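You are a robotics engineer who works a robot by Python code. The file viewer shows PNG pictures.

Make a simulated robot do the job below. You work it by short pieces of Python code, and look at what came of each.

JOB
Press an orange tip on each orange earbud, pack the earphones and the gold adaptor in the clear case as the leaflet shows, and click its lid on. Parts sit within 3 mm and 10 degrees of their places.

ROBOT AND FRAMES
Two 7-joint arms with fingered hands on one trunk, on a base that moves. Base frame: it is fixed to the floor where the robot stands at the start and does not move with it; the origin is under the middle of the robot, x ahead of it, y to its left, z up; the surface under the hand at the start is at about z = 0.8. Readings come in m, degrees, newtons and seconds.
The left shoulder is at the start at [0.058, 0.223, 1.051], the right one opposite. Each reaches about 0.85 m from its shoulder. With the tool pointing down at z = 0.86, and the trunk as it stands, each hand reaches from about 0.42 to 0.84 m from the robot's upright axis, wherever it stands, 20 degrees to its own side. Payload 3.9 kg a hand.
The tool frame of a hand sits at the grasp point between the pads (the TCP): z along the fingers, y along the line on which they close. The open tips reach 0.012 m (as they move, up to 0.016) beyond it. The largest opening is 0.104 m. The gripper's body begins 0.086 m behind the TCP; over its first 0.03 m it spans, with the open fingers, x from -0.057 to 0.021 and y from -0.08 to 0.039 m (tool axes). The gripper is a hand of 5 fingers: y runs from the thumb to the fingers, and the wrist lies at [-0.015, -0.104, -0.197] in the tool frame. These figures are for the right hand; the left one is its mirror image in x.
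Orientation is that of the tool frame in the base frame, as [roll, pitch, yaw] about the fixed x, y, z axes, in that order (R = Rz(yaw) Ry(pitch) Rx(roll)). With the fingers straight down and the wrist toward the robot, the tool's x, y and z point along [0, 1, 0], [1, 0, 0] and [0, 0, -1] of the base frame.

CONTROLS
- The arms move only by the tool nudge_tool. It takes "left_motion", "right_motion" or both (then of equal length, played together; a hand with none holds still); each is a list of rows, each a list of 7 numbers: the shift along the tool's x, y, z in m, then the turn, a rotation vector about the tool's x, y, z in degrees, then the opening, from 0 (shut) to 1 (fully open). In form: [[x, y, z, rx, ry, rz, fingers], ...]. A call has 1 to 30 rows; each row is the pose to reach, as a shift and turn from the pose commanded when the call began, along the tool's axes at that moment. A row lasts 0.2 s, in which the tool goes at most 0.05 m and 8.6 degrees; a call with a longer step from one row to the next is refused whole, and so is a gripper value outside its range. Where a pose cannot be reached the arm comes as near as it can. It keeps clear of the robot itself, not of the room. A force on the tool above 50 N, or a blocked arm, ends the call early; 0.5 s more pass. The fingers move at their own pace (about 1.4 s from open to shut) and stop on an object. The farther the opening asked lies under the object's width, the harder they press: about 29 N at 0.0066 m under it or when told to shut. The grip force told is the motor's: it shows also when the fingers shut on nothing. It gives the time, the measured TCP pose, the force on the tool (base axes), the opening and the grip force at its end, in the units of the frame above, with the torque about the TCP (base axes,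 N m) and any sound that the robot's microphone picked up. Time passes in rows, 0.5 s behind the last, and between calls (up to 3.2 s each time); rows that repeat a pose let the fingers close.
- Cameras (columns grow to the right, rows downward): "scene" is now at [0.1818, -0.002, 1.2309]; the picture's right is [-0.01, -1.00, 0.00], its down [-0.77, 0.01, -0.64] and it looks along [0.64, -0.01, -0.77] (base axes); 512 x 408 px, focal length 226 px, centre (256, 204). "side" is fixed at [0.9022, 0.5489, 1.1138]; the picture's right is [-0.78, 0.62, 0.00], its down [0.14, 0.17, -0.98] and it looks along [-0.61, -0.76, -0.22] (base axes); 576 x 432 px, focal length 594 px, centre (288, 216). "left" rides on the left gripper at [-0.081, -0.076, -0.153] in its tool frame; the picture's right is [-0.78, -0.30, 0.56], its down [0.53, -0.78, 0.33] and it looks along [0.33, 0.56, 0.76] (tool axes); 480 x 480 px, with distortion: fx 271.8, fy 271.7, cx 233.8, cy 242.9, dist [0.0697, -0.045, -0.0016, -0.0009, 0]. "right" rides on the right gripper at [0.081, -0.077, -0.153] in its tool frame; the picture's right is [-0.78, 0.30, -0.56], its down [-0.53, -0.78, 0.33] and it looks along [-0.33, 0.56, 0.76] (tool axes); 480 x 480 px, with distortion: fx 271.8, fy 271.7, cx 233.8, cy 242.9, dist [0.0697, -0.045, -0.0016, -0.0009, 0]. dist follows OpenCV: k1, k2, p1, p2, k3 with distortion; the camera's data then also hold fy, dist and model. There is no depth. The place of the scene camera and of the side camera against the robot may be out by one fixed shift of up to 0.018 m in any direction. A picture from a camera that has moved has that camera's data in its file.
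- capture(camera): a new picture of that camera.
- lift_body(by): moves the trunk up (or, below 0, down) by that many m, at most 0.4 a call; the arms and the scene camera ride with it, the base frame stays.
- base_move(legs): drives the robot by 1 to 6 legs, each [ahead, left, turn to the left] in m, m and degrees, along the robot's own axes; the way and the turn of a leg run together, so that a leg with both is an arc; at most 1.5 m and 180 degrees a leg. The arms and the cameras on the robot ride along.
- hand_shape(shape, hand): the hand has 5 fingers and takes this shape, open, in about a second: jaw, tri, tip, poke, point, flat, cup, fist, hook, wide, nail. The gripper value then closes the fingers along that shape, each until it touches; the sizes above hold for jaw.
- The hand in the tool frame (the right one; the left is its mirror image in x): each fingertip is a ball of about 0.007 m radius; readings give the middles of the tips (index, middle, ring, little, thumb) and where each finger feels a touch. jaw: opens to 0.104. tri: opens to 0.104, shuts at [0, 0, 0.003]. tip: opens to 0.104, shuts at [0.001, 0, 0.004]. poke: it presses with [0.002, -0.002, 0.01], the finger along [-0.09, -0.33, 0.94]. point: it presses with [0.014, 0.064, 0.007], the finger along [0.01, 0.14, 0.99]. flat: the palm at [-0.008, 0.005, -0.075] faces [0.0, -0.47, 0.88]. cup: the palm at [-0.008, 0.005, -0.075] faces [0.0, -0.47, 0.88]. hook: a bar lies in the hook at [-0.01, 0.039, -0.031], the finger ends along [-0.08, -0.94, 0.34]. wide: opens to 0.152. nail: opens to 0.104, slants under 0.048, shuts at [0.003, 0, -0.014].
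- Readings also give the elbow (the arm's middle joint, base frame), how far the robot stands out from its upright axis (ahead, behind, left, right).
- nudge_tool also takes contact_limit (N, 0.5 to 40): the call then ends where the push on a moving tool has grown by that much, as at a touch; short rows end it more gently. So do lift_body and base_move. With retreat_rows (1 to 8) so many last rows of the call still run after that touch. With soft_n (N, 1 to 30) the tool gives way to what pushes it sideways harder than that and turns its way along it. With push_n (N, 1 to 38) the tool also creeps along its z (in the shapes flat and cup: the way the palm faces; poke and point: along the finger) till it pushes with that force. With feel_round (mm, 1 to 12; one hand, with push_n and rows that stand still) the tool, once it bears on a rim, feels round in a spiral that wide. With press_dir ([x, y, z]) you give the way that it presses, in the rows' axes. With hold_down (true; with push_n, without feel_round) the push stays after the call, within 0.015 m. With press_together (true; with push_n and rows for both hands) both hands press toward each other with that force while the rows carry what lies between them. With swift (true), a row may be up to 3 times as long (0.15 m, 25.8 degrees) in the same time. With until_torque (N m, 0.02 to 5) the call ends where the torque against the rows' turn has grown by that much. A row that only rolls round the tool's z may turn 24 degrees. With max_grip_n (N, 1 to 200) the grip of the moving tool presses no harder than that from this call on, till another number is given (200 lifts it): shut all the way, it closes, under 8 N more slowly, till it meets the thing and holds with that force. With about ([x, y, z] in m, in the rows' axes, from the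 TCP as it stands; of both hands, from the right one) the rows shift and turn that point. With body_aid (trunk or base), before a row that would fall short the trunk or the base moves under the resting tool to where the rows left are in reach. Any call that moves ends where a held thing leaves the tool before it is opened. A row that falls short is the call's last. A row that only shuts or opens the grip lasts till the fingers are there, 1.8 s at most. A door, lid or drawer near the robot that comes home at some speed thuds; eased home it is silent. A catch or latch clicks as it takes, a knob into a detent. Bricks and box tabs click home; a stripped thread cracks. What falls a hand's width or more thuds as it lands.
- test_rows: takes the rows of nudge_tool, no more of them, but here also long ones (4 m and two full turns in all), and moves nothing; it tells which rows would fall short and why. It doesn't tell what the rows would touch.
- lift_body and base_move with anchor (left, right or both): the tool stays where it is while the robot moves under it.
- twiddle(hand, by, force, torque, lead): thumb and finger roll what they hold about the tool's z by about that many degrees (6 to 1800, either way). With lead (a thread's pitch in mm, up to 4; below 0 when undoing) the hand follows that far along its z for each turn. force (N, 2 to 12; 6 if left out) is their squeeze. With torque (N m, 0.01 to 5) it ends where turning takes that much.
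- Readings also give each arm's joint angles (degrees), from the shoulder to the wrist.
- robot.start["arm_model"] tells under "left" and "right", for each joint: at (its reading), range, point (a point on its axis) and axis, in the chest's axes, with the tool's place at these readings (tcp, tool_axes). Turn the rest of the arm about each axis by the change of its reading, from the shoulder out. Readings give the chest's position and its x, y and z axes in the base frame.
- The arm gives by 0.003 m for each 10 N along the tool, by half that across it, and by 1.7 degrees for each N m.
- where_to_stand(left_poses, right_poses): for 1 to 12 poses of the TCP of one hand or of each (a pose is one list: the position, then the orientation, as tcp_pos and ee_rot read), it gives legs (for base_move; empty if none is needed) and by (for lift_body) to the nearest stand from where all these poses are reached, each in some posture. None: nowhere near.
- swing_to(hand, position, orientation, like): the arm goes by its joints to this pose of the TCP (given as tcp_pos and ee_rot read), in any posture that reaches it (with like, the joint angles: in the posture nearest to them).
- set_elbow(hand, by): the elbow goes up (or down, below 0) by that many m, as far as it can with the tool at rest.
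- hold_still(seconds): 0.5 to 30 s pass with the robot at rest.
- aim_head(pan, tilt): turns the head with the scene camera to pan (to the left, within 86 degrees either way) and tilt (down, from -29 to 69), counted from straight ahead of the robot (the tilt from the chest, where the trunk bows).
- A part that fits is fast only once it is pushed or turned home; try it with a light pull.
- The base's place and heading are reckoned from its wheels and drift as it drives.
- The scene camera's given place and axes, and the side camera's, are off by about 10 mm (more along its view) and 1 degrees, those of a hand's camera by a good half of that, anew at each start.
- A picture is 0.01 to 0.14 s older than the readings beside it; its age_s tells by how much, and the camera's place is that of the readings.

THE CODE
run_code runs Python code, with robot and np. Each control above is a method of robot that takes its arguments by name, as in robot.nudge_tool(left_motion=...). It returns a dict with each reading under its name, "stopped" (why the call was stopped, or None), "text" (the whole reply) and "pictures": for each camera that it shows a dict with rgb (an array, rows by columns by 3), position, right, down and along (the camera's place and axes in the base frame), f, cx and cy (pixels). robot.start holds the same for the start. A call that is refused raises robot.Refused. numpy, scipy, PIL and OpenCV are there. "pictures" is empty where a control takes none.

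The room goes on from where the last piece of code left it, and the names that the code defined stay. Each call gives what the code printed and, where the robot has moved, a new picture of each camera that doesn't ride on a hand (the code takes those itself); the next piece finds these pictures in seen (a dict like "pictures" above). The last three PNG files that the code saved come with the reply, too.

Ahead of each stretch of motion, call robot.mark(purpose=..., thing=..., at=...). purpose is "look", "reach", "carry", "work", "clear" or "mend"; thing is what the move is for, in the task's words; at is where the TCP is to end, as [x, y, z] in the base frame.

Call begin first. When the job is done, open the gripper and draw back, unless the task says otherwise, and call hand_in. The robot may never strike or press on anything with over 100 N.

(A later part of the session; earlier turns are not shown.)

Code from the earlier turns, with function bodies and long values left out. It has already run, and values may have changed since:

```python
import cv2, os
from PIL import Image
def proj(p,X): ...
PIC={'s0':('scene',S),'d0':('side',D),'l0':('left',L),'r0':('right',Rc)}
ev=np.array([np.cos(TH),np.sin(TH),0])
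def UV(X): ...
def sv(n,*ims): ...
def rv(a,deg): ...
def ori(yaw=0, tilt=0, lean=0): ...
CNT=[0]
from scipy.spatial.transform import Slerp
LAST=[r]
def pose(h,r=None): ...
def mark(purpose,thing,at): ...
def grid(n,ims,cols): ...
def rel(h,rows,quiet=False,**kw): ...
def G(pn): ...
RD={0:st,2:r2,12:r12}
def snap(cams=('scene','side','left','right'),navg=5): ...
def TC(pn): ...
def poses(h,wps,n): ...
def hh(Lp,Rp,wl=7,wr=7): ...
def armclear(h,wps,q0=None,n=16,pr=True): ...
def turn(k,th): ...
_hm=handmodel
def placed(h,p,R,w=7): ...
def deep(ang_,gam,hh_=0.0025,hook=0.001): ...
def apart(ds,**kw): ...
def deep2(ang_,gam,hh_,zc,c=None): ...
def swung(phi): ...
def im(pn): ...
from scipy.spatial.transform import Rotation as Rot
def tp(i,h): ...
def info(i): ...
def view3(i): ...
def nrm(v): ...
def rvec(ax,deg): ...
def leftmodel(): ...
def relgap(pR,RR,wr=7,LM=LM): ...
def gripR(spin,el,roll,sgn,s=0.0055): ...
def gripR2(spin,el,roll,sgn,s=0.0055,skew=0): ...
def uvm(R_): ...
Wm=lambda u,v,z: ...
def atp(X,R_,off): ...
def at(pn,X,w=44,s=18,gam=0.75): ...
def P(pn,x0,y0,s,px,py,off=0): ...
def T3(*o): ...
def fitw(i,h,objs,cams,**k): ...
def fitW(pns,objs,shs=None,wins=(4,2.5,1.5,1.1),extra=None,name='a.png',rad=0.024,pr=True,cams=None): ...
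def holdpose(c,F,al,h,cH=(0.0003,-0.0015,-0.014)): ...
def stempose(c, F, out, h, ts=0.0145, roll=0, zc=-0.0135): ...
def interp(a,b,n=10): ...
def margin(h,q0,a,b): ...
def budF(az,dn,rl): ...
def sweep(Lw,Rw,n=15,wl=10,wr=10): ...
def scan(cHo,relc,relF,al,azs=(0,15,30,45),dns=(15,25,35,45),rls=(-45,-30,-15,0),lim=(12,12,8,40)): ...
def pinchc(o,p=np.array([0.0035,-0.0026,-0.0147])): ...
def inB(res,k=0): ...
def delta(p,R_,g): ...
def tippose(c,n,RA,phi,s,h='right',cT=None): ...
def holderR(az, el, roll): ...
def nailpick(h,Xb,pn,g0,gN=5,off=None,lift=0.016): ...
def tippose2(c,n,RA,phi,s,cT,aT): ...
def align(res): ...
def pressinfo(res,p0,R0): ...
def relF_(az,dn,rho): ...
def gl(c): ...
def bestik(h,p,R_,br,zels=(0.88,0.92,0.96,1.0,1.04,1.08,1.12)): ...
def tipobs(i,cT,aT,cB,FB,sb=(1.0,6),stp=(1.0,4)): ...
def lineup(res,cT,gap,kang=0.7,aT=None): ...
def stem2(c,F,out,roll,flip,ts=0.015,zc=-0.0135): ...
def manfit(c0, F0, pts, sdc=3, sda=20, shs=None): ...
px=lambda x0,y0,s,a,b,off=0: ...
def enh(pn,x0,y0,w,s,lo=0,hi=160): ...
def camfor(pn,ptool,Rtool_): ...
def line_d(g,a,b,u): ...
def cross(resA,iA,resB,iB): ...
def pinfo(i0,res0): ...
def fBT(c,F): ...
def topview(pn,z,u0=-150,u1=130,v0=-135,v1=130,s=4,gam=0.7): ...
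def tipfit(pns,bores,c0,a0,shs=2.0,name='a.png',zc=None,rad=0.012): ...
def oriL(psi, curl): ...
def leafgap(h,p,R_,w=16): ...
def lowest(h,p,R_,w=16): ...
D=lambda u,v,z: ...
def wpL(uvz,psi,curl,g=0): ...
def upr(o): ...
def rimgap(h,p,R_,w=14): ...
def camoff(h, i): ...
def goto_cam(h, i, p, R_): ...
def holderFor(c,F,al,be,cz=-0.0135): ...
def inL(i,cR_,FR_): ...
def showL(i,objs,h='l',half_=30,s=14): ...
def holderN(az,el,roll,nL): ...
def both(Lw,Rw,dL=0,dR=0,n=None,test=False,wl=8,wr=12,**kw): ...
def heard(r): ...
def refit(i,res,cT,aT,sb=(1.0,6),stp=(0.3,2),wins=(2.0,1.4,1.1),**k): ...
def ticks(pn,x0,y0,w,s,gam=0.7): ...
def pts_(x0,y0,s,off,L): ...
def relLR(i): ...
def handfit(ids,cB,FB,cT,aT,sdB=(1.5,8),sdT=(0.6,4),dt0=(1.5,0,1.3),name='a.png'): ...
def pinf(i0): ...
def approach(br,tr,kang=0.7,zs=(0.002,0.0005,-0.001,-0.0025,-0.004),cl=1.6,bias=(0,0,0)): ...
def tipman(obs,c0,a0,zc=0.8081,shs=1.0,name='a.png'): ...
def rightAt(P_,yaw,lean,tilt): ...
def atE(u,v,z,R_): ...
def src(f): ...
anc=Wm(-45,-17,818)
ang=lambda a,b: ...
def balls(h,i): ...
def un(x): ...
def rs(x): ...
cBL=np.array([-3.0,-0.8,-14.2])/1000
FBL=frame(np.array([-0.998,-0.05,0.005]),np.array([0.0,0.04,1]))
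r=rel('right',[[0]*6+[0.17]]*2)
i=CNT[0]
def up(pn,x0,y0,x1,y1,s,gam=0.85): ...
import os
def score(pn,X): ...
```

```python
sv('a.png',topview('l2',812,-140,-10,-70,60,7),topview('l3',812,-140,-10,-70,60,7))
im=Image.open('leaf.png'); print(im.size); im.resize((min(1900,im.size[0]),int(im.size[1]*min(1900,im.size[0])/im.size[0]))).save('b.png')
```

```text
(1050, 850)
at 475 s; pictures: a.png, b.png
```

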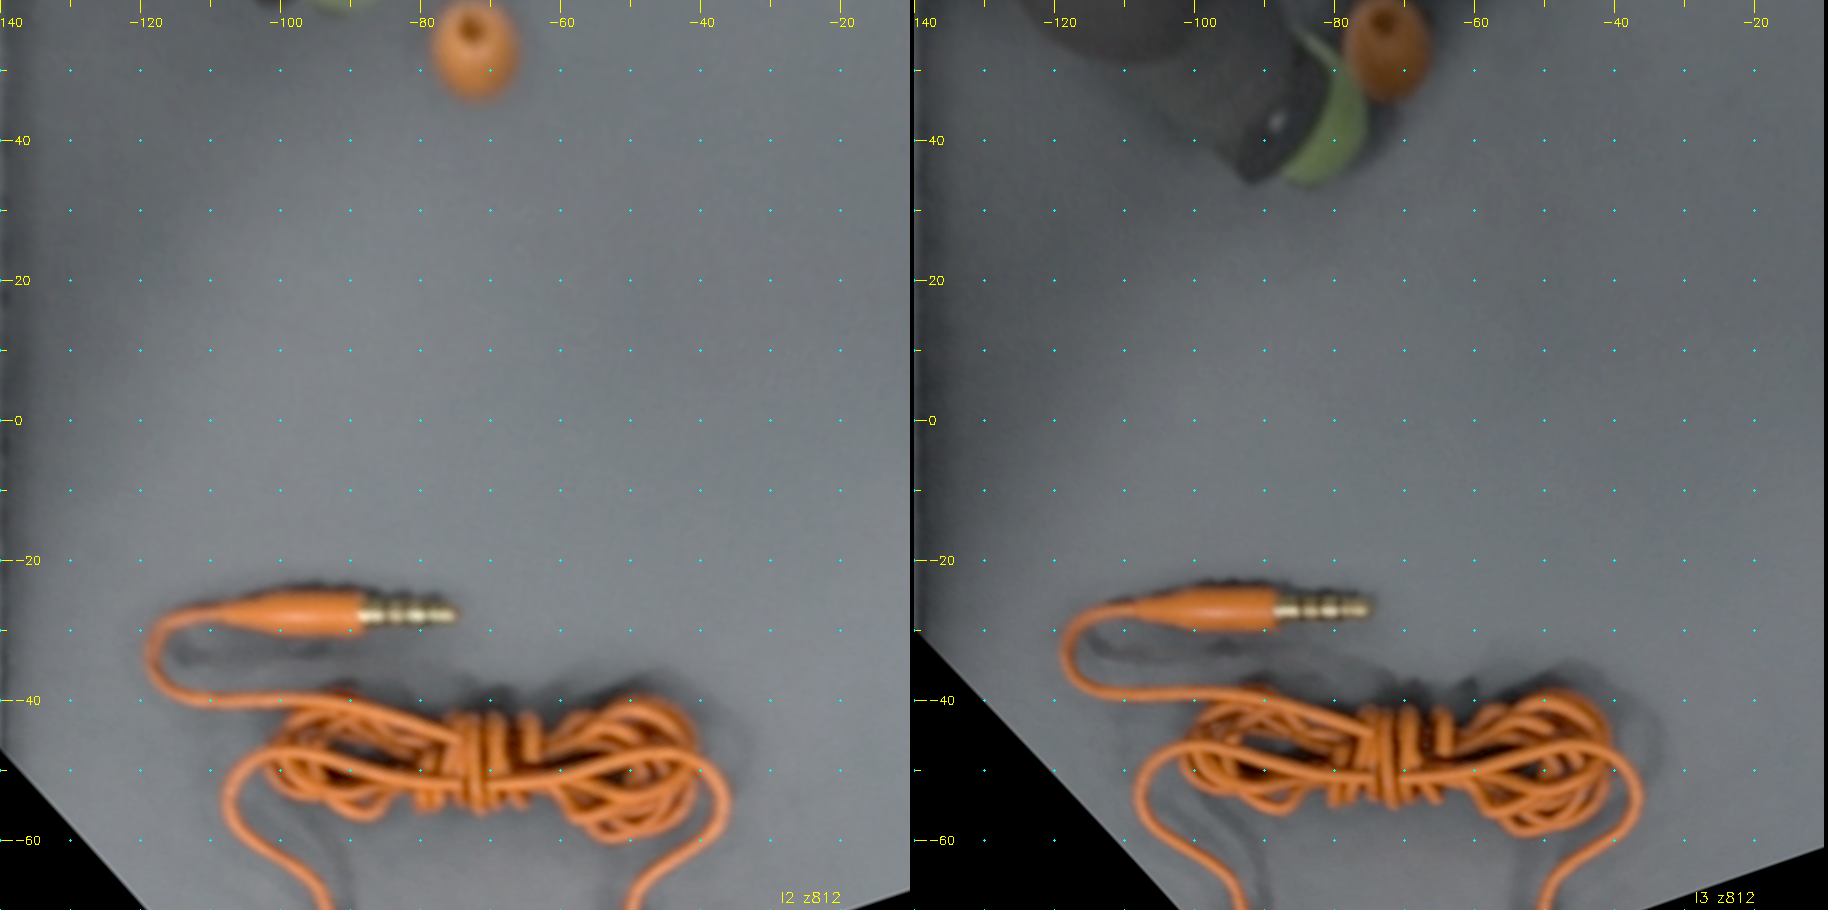

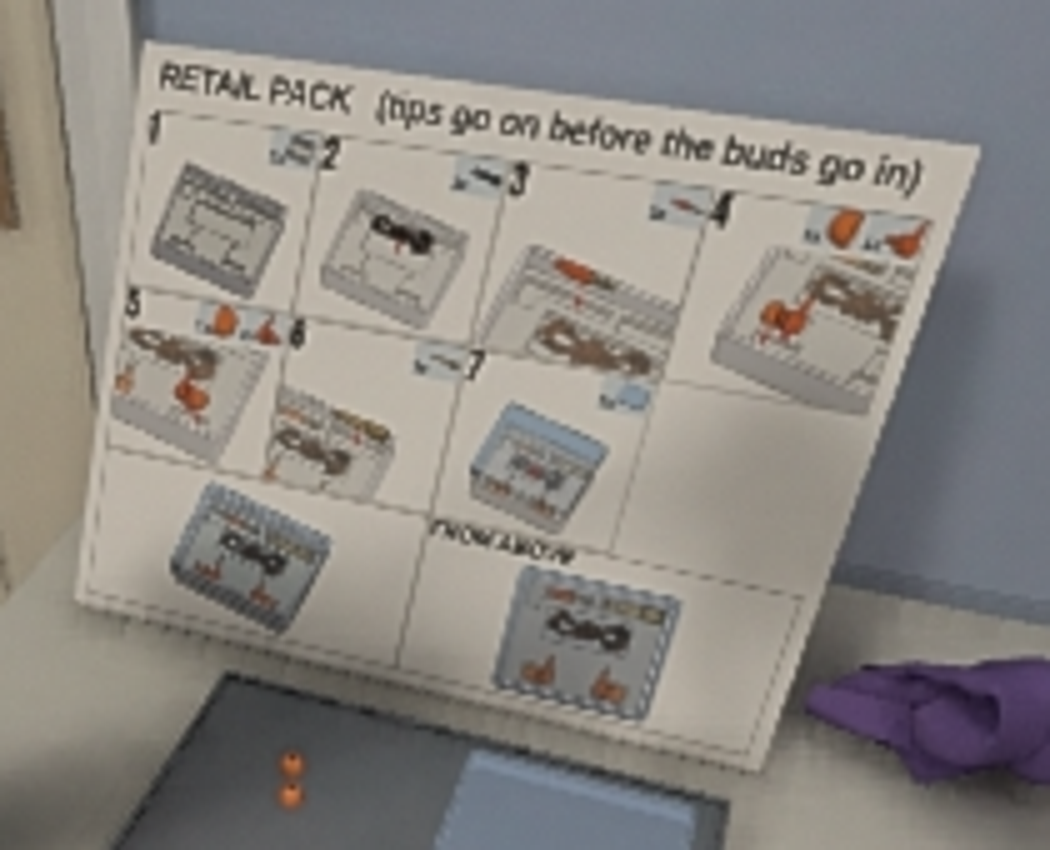

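```python
print([(k,round(score(k,Wm(68,-60,819)),1)) for k in PIC if k[0] in 'lr' and k[1:].isdigit() and score(k,Wm(68,-60,819))>3.6])
print([k for k in PIC if not k[1:].isdigit()])
sv('a.png',topview('l2',813,-130,-20,-110,-10,9),topview('s2',813,-130,-30,-110,-10,9))
```

```text
[('r39', np.float64(3.7)), ('r40', np.float64(3.7)), ('r41', np.float64(3.7)), ('r42', np.float64(3.7)), ('r43', np.float64(3.7)), ('r49', np.float64(3.7)), ('r50', np.float64(3.6)), ('r51', np.float64(3.6)), ('r52', np.float64(3.6)), ('r53', np.float64(3.6)), ('r72', np.float64(3.6)), ('r82', np.float64(3.9)), ('r83', np.float64(3.9)), ('r84', np.float64(3.9)), ('l152', np.float64(3.7)), ('r214', np.float64(6.2))]
[]
at 475 s; pictures: a.png
```

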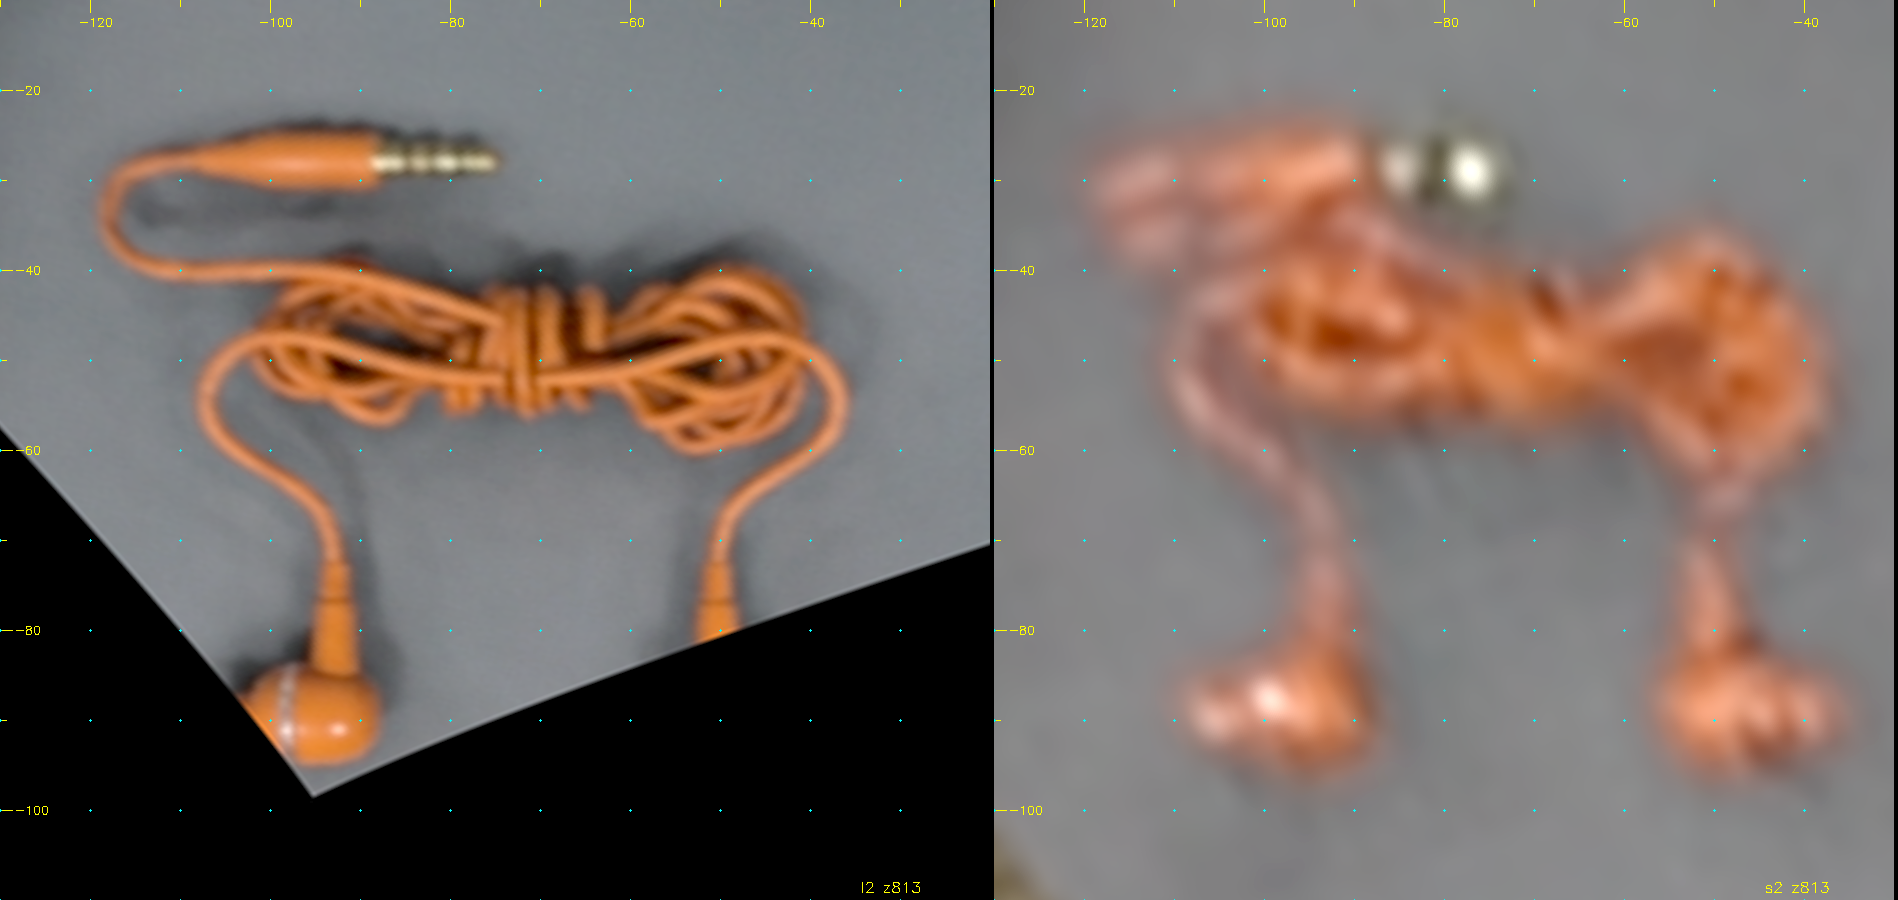

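```python
for k in sorted(RD):
    r_=RD[k]
    s=[(h[0],(np.array(r_[h+'_fingertips'])[[0,1,4]]*1000).round().astype(int).tolist(),round(r_[h+'_grip_width']*1000)) for h in ('left','right') if r_[h+'_fingertips'][0][2]>-0.008]
    if s and k<60: print(k,s)
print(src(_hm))
```

```text
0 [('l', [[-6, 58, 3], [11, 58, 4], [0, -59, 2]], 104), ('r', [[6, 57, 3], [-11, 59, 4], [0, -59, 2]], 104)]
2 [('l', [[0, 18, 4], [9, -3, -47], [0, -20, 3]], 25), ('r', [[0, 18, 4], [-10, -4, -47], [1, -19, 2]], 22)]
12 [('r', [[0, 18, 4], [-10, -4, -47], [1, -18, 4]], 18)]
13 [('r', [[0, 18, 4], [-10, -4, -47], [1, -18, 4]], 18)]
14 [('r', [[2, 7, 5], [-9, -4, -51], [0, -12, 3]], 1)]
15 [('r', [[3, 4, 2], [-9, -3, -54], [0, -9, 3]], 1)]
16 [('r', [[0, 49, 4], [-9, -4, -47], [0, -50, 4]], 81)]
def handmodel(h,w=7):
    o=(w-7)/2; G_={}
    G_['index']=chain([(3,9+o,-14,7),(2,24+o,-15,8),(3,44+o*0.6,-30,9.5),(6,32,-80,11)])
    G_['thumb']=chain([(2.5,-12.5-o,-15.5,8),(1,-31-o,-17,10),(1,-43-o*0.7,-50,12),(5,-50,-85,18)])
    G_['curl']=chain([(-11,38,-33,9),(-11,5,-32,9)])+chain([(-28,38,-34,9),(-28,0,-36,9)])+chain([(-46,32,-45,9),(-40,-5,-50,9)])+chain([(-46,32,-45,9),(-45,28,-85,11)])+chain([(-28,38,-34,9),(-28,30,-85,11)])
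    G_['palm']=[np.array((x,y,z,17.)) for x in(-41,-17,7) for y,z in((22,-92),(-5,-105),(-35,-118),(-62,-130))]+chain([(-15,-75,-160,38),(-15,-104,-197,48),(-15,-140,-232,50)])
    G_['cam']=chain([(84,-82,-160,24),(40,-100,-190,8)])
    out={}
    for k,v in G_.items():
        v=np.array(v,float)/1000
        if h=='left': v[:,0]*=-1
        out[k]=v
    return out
at 475 s; pictures: none, as the robot has not moved
```

```python
for k in (2,12,13,14,15): print(k,[(h[0],(UV(pose(h,RD[k])[0])*1000).round(),RD[k][h+'_ee_rot']) for h in ('left','right')])
grid('a.png',[at('d2',pose('left',RD[2])[0]+D(0,0,40),190,4),at('d2',pose('right',RD[2])[0]+D(0,0,40),150,5),at('d13',pose('right',RD[13])[0]+D(0,0,40),150,5),at('l13',pose('right',RD[13])[0]+D(0,0,40),190,4)],2)
```

```text
2 [('l', array([-71.,  53., 871.]), [179.9, 0.1, 34.0]), ('r', array([100., -86., 930.]), [-177.4, -9.7, 54.0])]
12 [('l', array([-175.,  -44.,  886.]), [153.4, 43.8, 33.6]), ('r', array([-87., -90., 864.]), [180.0, -7.0, 47.5])]
13 [('l', array([-175.,  -44.,  886.]), [153.5, 43.8, 33.5]), ('r', array([-87., -90., 825.]), [180.0, -7.0, 47.3])]
14 [('l', array([-175.,  -44.,  886.]), [153.5, 43.8, 33.5]), ('r', array([-87., -90., 820.]), [179.9, -7.0, 47.3])]
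15 [('l', array([-175.,  -44.,  886.]), [153.5, 43.8, 33.5]), ('r', array([-88., -90., 831.]), [-179.9, -7.0, 47.3])]
at 475 s; pictures: a.png
```

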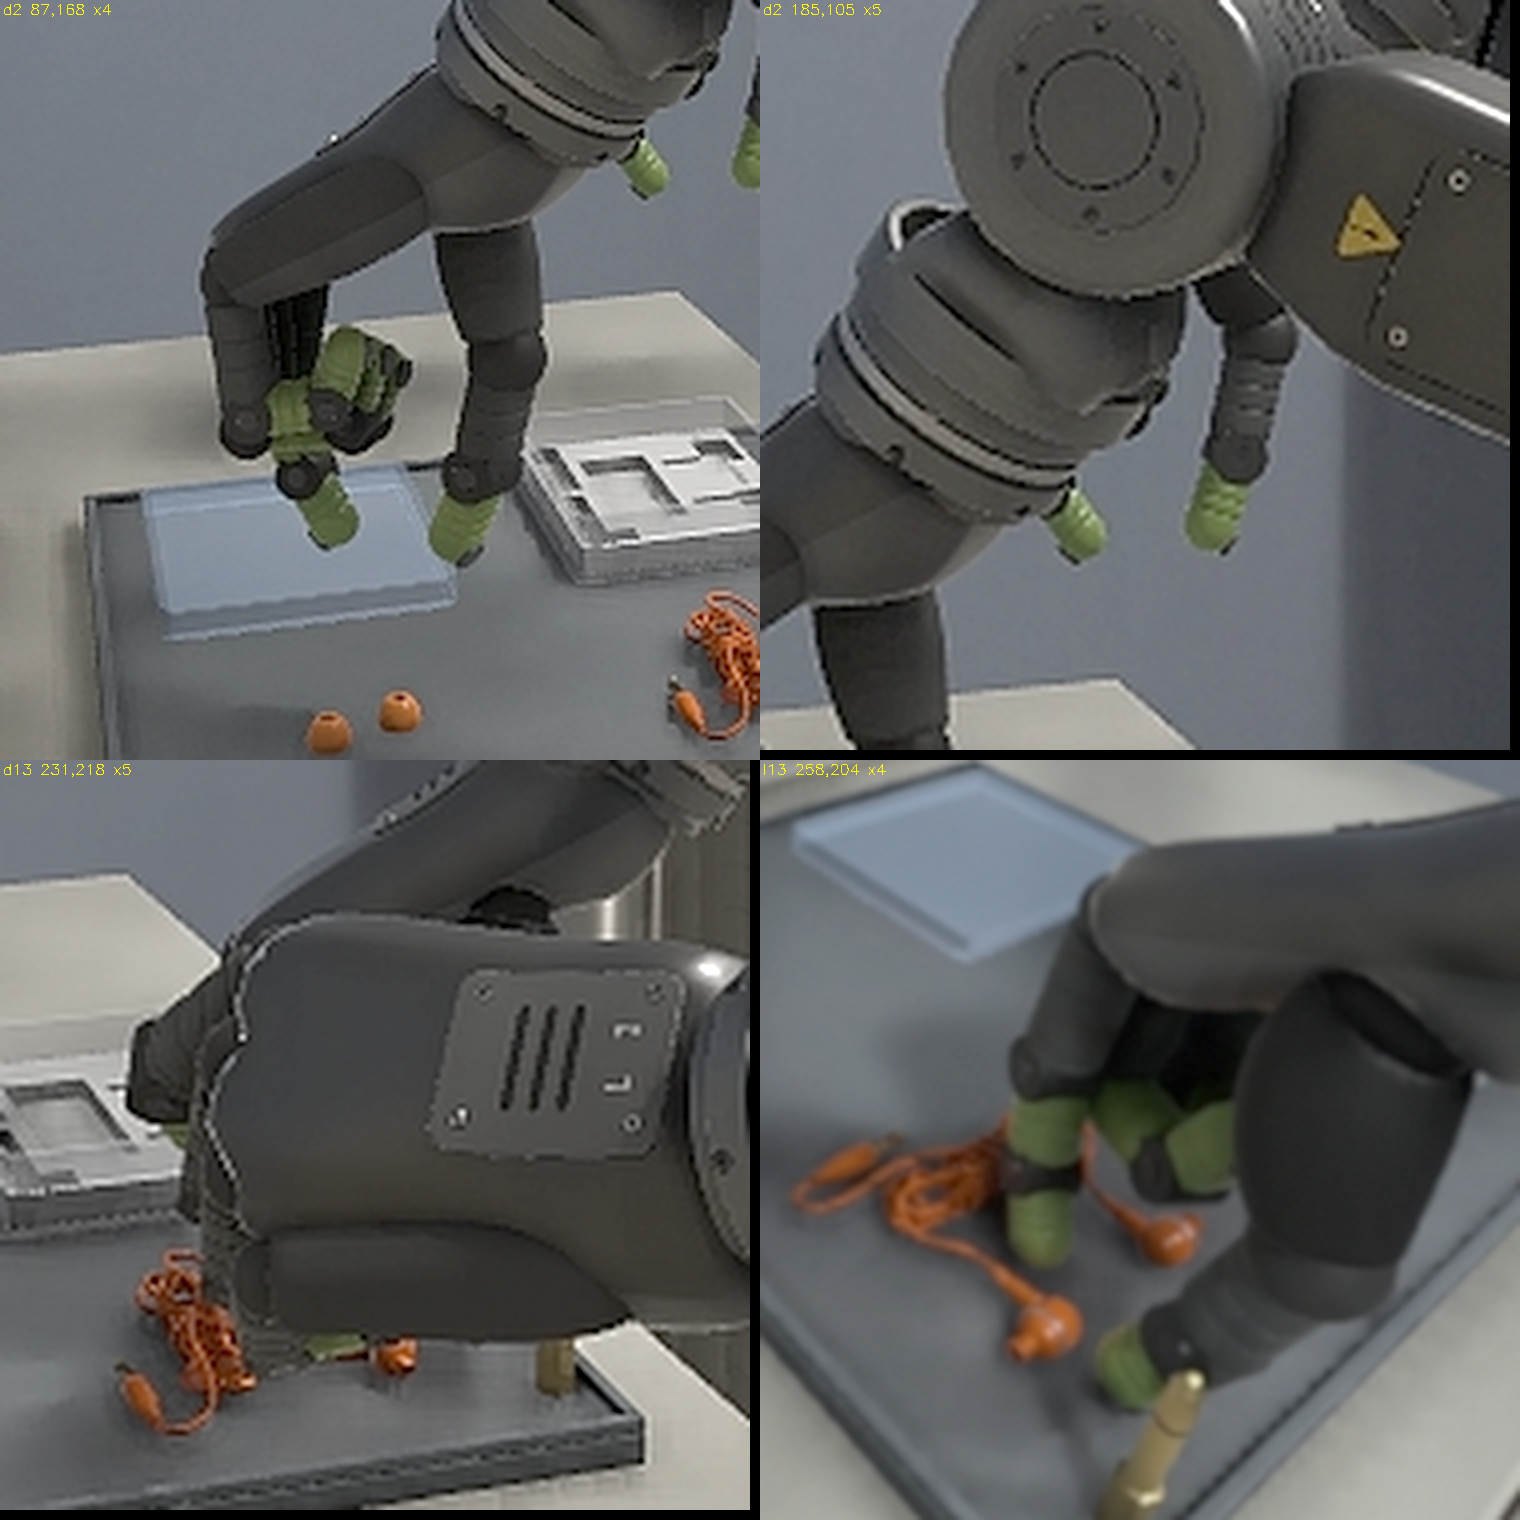

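```python
p0,R_=pose('right'); pl0,Rl0=pose('left')
Rd=oriL(-22,22); cD=Wm(-84,-46,834); pD=cD-Rd@cBL
print('stem end',UV(cD+0.0185*Rd@FBL[:,1])*1000,'tip end',UV(cD+0.0175*Rd@FBL[:,0])*1000,lowest('left',pD,Rd,6))
RH=ori(26); pH=Wm(-6,-8,905)
Rm=Slerp([0,1],Rot.from_matrix([R_,RH])); Lm=Slerp([0,1],Rot.from_matrix([Rl0,Rd]))
Rw=[(p0+R_@np.array([0,0,-0.022]),R_,0.2),(Wm(-26,-12,902),Rm(0.4).as_matrix(),0.4),(pH,RH,0.6)]
Lw=[(Wm(-76,-32,858)-Lm(0.6).as_matrix()@cBL,Lm(0.6).as_matrix(),0),(pD,Rd,0)]
both(Lw,Rw,dL=3,test=True); armclear('left',Lw); armclear('right',Rw)
print([round(float(np.linalg.norm(p+R@(cBL+0.0185*FBL[:,1])-Wm(-50,-15,820))*1000)) for p,R in poses('left',Lw,8)])
for yaw,pp in ((26,Wm(-48,-14,818)),(0,Wm(68,-51,830))): print(margin('right',LAST[0]['right_joint angles'],pose('right'),(pp,ori(yaw))))
```

```text
stem end [-77.349 -47.887 816.84 ] tip end [-69.272 -52.895 840.466] {'index': [-76.0, -23.0, np.float64(826.4)], 'thumb': [-98.0, -72.0, np.float64(825.8)], 'curl': [-103.0, 4.0, np.float64(831.7)], 'palm': [-140.0, 1.0, np.float64(872.7)], 'cam': [-95.0, -129.0, np.float64(975.5)], 'inail': [-83.0, -40.0, np.float64(825.7)], 'tnail': [-89.0, -52.0, np.float64(825.9)]}
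12 hands [22, 29, 35, 42, 43, 42, 41, 42, 46, 45, 37, 35] Lthumb-Rinail
env [24, 24, 24, 26, 28, 31, 34, 37, 35, 29, 22, 18]
every row is in reach
left forearm-table min 92 (row 0) end 130 | margin min 43 end 43 | elbow z end 0.960 [ 79.  36. -72. 101.  81. -56.  24.]
right forearm-table min 81 (row 0) end 123 | margin min 14 end 14 | elbow z end 0.986 [  85.   30.  -63.  115.   50. -100.   66.]
[32, 31, 31, 33, 34, 35, 39, 43]
(np.float64(17.526538692766408), np.float64(17.526538692766408), np.float64(39.9636991263857), array([ 70.5  ,  21.514, -63.031, 109.911,  32.86 , -97.473,  62.95 ]))
(np.float64(-9.144208850774689), np.float64(-9.144208850774689), np.float64(11.493605618670133), array([  60.524,   27.503,  -53.751,  129.601,   25.808, -124.144,   80.862]))
at 475 s; pictures: scene, side
```

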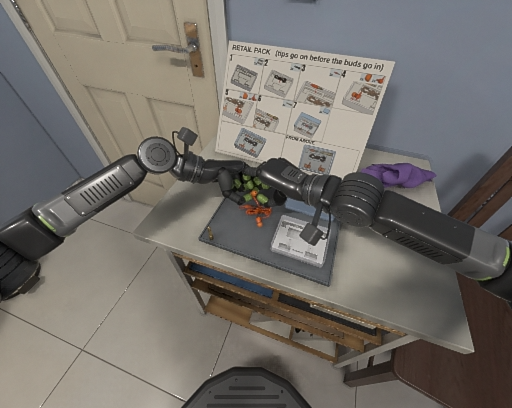

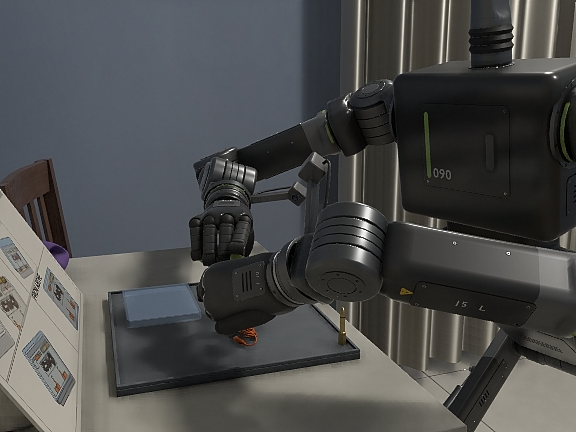

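```python
for yaw,pp in ((26,Wm(-48,-14,818)),(0,Wm(68,-51,830)),(0,Wm(95,-29,840))): print('L',yaw,margin('left',LAST[0]['left_joint angles'],pose('left'),(pp,ori(yaw))))
def campose(h,p,R_):
    b=TC(h[0]+'216'); g=dict(b); g['position']=p+R_@b['position']
    for k in ('right','down','along'): g[k]=R_@np.array(b[k])
    return g
for yaw,tl,pp in ((90,0,(150,30,880)),(90,15,(140,25,875)),(105,10,(135,25,870)),(120,10,(130,10,870)),(75,15,(130,40,875))):
    Rv=rv(ev,tl)@ori(yaw); P_=(Wm(*pp),Rv); g=campose('right',*P_)
    print(yaw,tl,np.round(margin('right',LAST[0]['right_joint angles'],pose('right'),P_)[:3]),'cam',(UV(g['position'])*1000).round(),proj(g,[Wm(16,-101,820),Wm(121,-101,820),Wm(121,-21,820),Wm(16,-21,820),Wm(-48,-14,815)]).round().tolist(),hh((Wm(68,-51,830),ori(0)),P_,14,20)[0],hh((Wm(95,-29,840),ori(0)),P_,14,20)[0])
```

```text
L 26 (np.float64(23.293870635986337), np.float64(23.293870635986337), np.float64(105.55563175590136), array([ 94.007,  12.938, -90.285, 100.915,  47.387, -91.706,  92.854]))
L 0 (np.float64(27.07614159290077), np.float64(27.07614159290077), np.float64(103.25279105139695), array([ 94.713,   4.076, -89.903, 104.92 ,  48.708, -84.965,  81.379]))
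L 0 (np.float64(21.50995288461109), np.float64(21.50995288461109), np.float64(103.46598050248839), array([ 96.836,  -1.49 , -89.964,  97.153,  50.929, -83.228,  79.961]))
90 0 [ 30.  40. 101.] cam [ 219.  -54. 1031.] [[129.0, 121.0], [55.0, 199.0], [154.0, 257.0], [200.0, 175.0], [222.0, 147.0]] (np.float64(32.7), 'Lindex-Rindex') (np.float64(0.6), 'Lindex-Rindex')
90 15 [30. 39. 97.] cam [ 246.  -59. 1003.] [[111.0, 159.0], [38.0, 228.0], [146.0, 286.0], [183.0, 208.0], [199.0, 184.0]] (np.float64(29.3), 'Lindex-Rindex') (np.float64(-2.9), 'Lindex-Rindex')
105 10 [ 30.  42. 104.] cam [ 248.  -39. 1004.] [[162.0, 152.0], [79.0, 195.0], [160.0, 272.0], [216.0, 211.0], [239.0, 194.0]] (np.float64(14.9), 'Lindex-Rindex') (np.float64(-14.3), 'Lindex-Rindex')
120 10 [ 31.  39. 110.] cam [ 256.  -29. 1001.] [[205.0, 177.0], [123.0, 197.0], [177.0, 283.0], [243.0, 239.0], [268.0, 229.0]] (np.float64(1.8), 'Lindex-Rindex') (np.float64(-18.1), 'Lpalm-Rindex')
75 15 [29. 36. 92.] cam [ 212.  -59. 1010.] [[36.0, 166.0], [-35.0, 280.0], [116.0, 309.0], [138.0, 205.0], [151.0, 171.0]] (np.float64(49.2), 'Lindex-Rindex') (np.float64(17.5), 'Lindex-Rindex')
at 475 s; pictures: none, as the robot has not moved
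```

```python
RV=rv(ev,5)@ori(88); pV=Wm(160,30,882); Rm=Slerp([0,1],Rot.from_matrix([R_,RV]))
Rw=[(p0+R_@np.array([0,0,-0.022]),R_,0.19),(Wm(10,2,903),Rm(0.4).as_matrix(),0.19),(pV,RV,0.19)]
cD=Wm(-82,-46,832); pD=cD-Rd@cBL
Lw=[(Wm(-76,-32,857)-Lm(0.6).as_matrix()@cBL,Lm(0.6).as_matrix(),0),(pD,Rd,0)]
both(Lw,Rw,dL=3,test=True,n=16); g_=armclear('right',Rw)
if g_[0]>50 and g_[1]>15:
    mark('carry','left earbud',pD)
    r=both(Lw,Rw,dL=3,n=16,max_grip_n=8); print(r['left_touch'])
    snap(navg=6); i=CNT[0]
    sv('a.png',at('l%d'%i,cD,200,4.5),at('r%d'%i,Wm(20,-40,815),300,3)); sv('b.png',at('d%d'%i,cD,150,6),at('s%d'%i,cD,100,9))
```

```text
16 hands [14, 25, 34, 44, 54, 65, 75, 86, 97, 109, 122, 136, 150, 162, 174, 183] Lindex-Rinail
env [24, 24, 24, 25, 26, 28, 30, 32, 34, 36, 36, 33, 28, 23, 19, 16]
every row is in reach
right forearm-table min 79 (row 0) end 189 | margin min 27 end 39 | elbow z end 1.028 [ 87.  68. -71. 105. 110. -62. -35.]
stopped: None | clock 479.2 | {'left_touch': [[-0.0045, 0.0044, -0.013], None, None, None, [-0.0035, -0.0072, -0.0147]], "left joints allow a turn about the tool's z of": [130.0, -180.0], "right joints allow a turn about the tool's z of": [180.0, -150.0], 'stops so far': 1}
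left uvz [-78.516 -44.849 818.1  ] rot [179.8, 22.0, 47.4] F [0.2, -0.1, 0.4] T [-0.01, 0.01, -0.01] w 0.0061 gf 7.5 idx [-0.0037, 0.0085, -0.0136] th [-0.003, -0.0137, -0.015] q [78.2, 36.3, -71.6, 101.4, 80.3, -56.4, 24.7]
right uvz [161.246  28.753 882.8  ] rot [174.8, -0.1, 156.8] F [-0.2, -0.9, -0.1] T [0.03, 0.01, 0.02] w 0.0188 gf 0.0 idx [0.0035, 0.0169, -0.013] th [0.0032, -0.0176, -0.0146] q [85.4, 68.1, -69.0, 106.4, 109.0, -62.5, -33.4]
[[-0.0045, 0.0044, -0.013], None, None, None, [-0.0035, -0.0072, -0.0147]]
snap 217
at 479 s; pictures: scene, side, a.png, b.png
```

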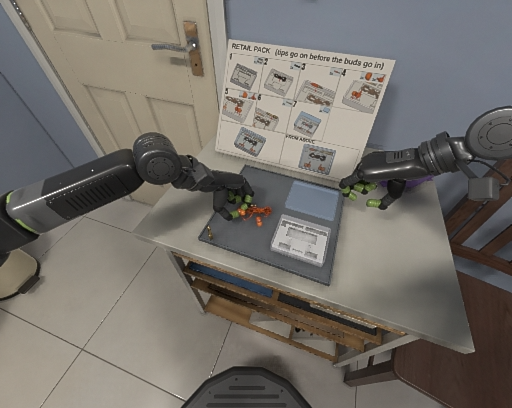

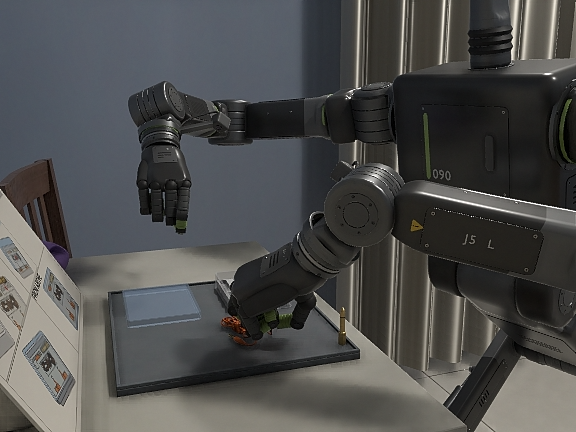

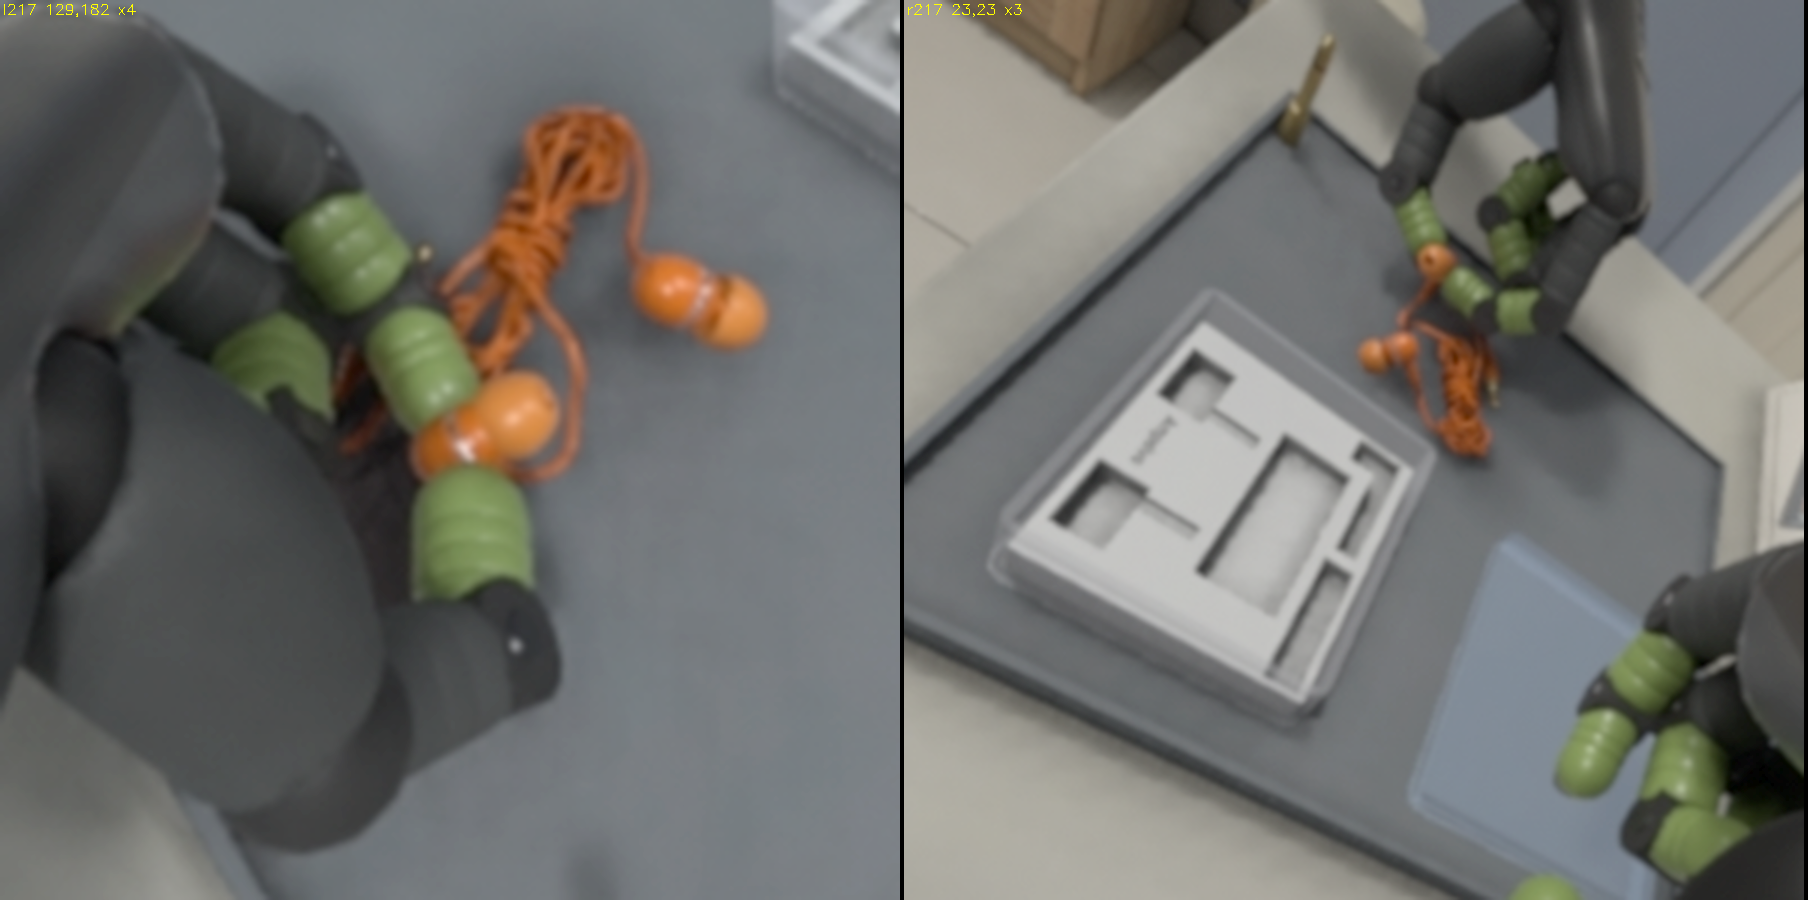

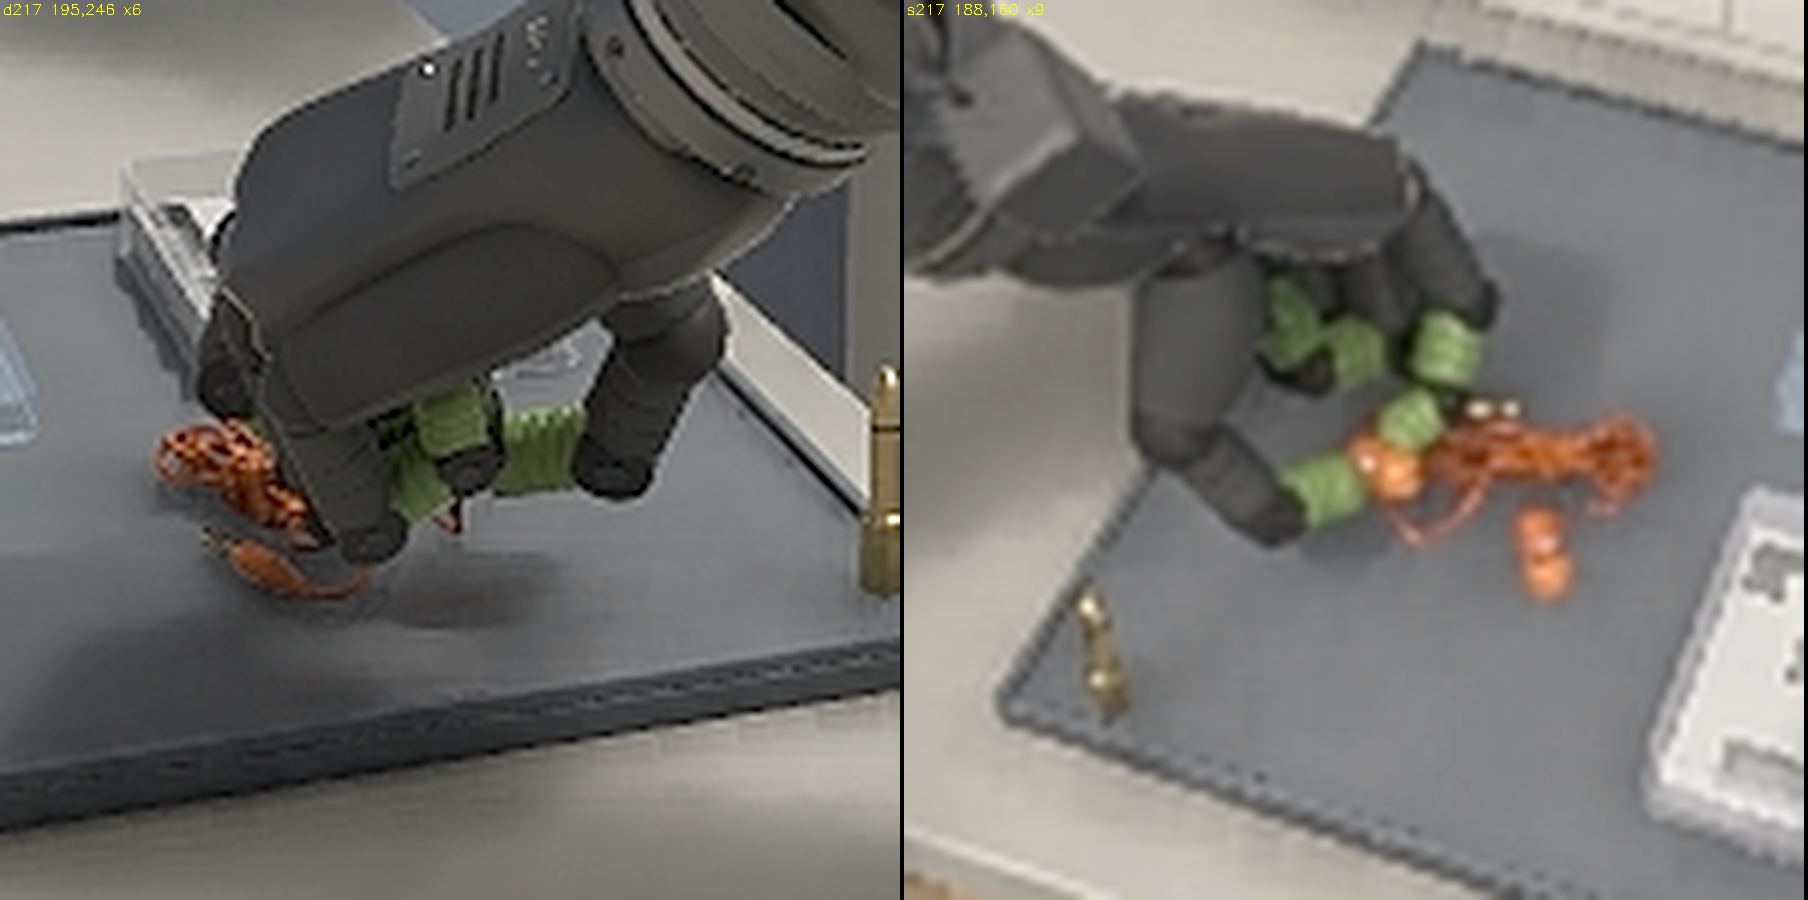

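```python
mark('clear','left earbud',pose('left')[0])
r=rel('left',[[0]*6+[0.15]]*2); heard(r); print(r.get('left_touch'))
snap(navg=6); i=CNT[0]
sv('a.png',at('l%d'%i,cD,200,4.5),at('r%d'%i,Wm(-55,-35,815),100,9)); sv('b.png',at('d%d'%i,cD,150,6),at('s%d'%i,cD,100,9))
```

```text
stopped: None | clock 481.4 | {'left_mean force': [0.05, -0.08, 0.1], 'right_mean force': [-0.07, -0.01, -0.04], "left joints allow a turn about the tool's z of": [130.0, -180.0], 'stops so far': 1}
left uvz [-79.204 -45.857 818.7  ] rot [179.8, 22.0, 47.4] F [-0.3, -0.2, 0.6] T [0.03, 0.02, 0.01] w 0.0153 gf 0.1 idx [-0.0027, 0.0152, -0.0144] th [-0.0009, -0.0155, -0.0137] q [78.1, 36.5, -71.5, 101.5, 80.4, -56.4, 24.6]
None
snap 218
at 482 s; pictures: scene, side, a.png, b.png
```

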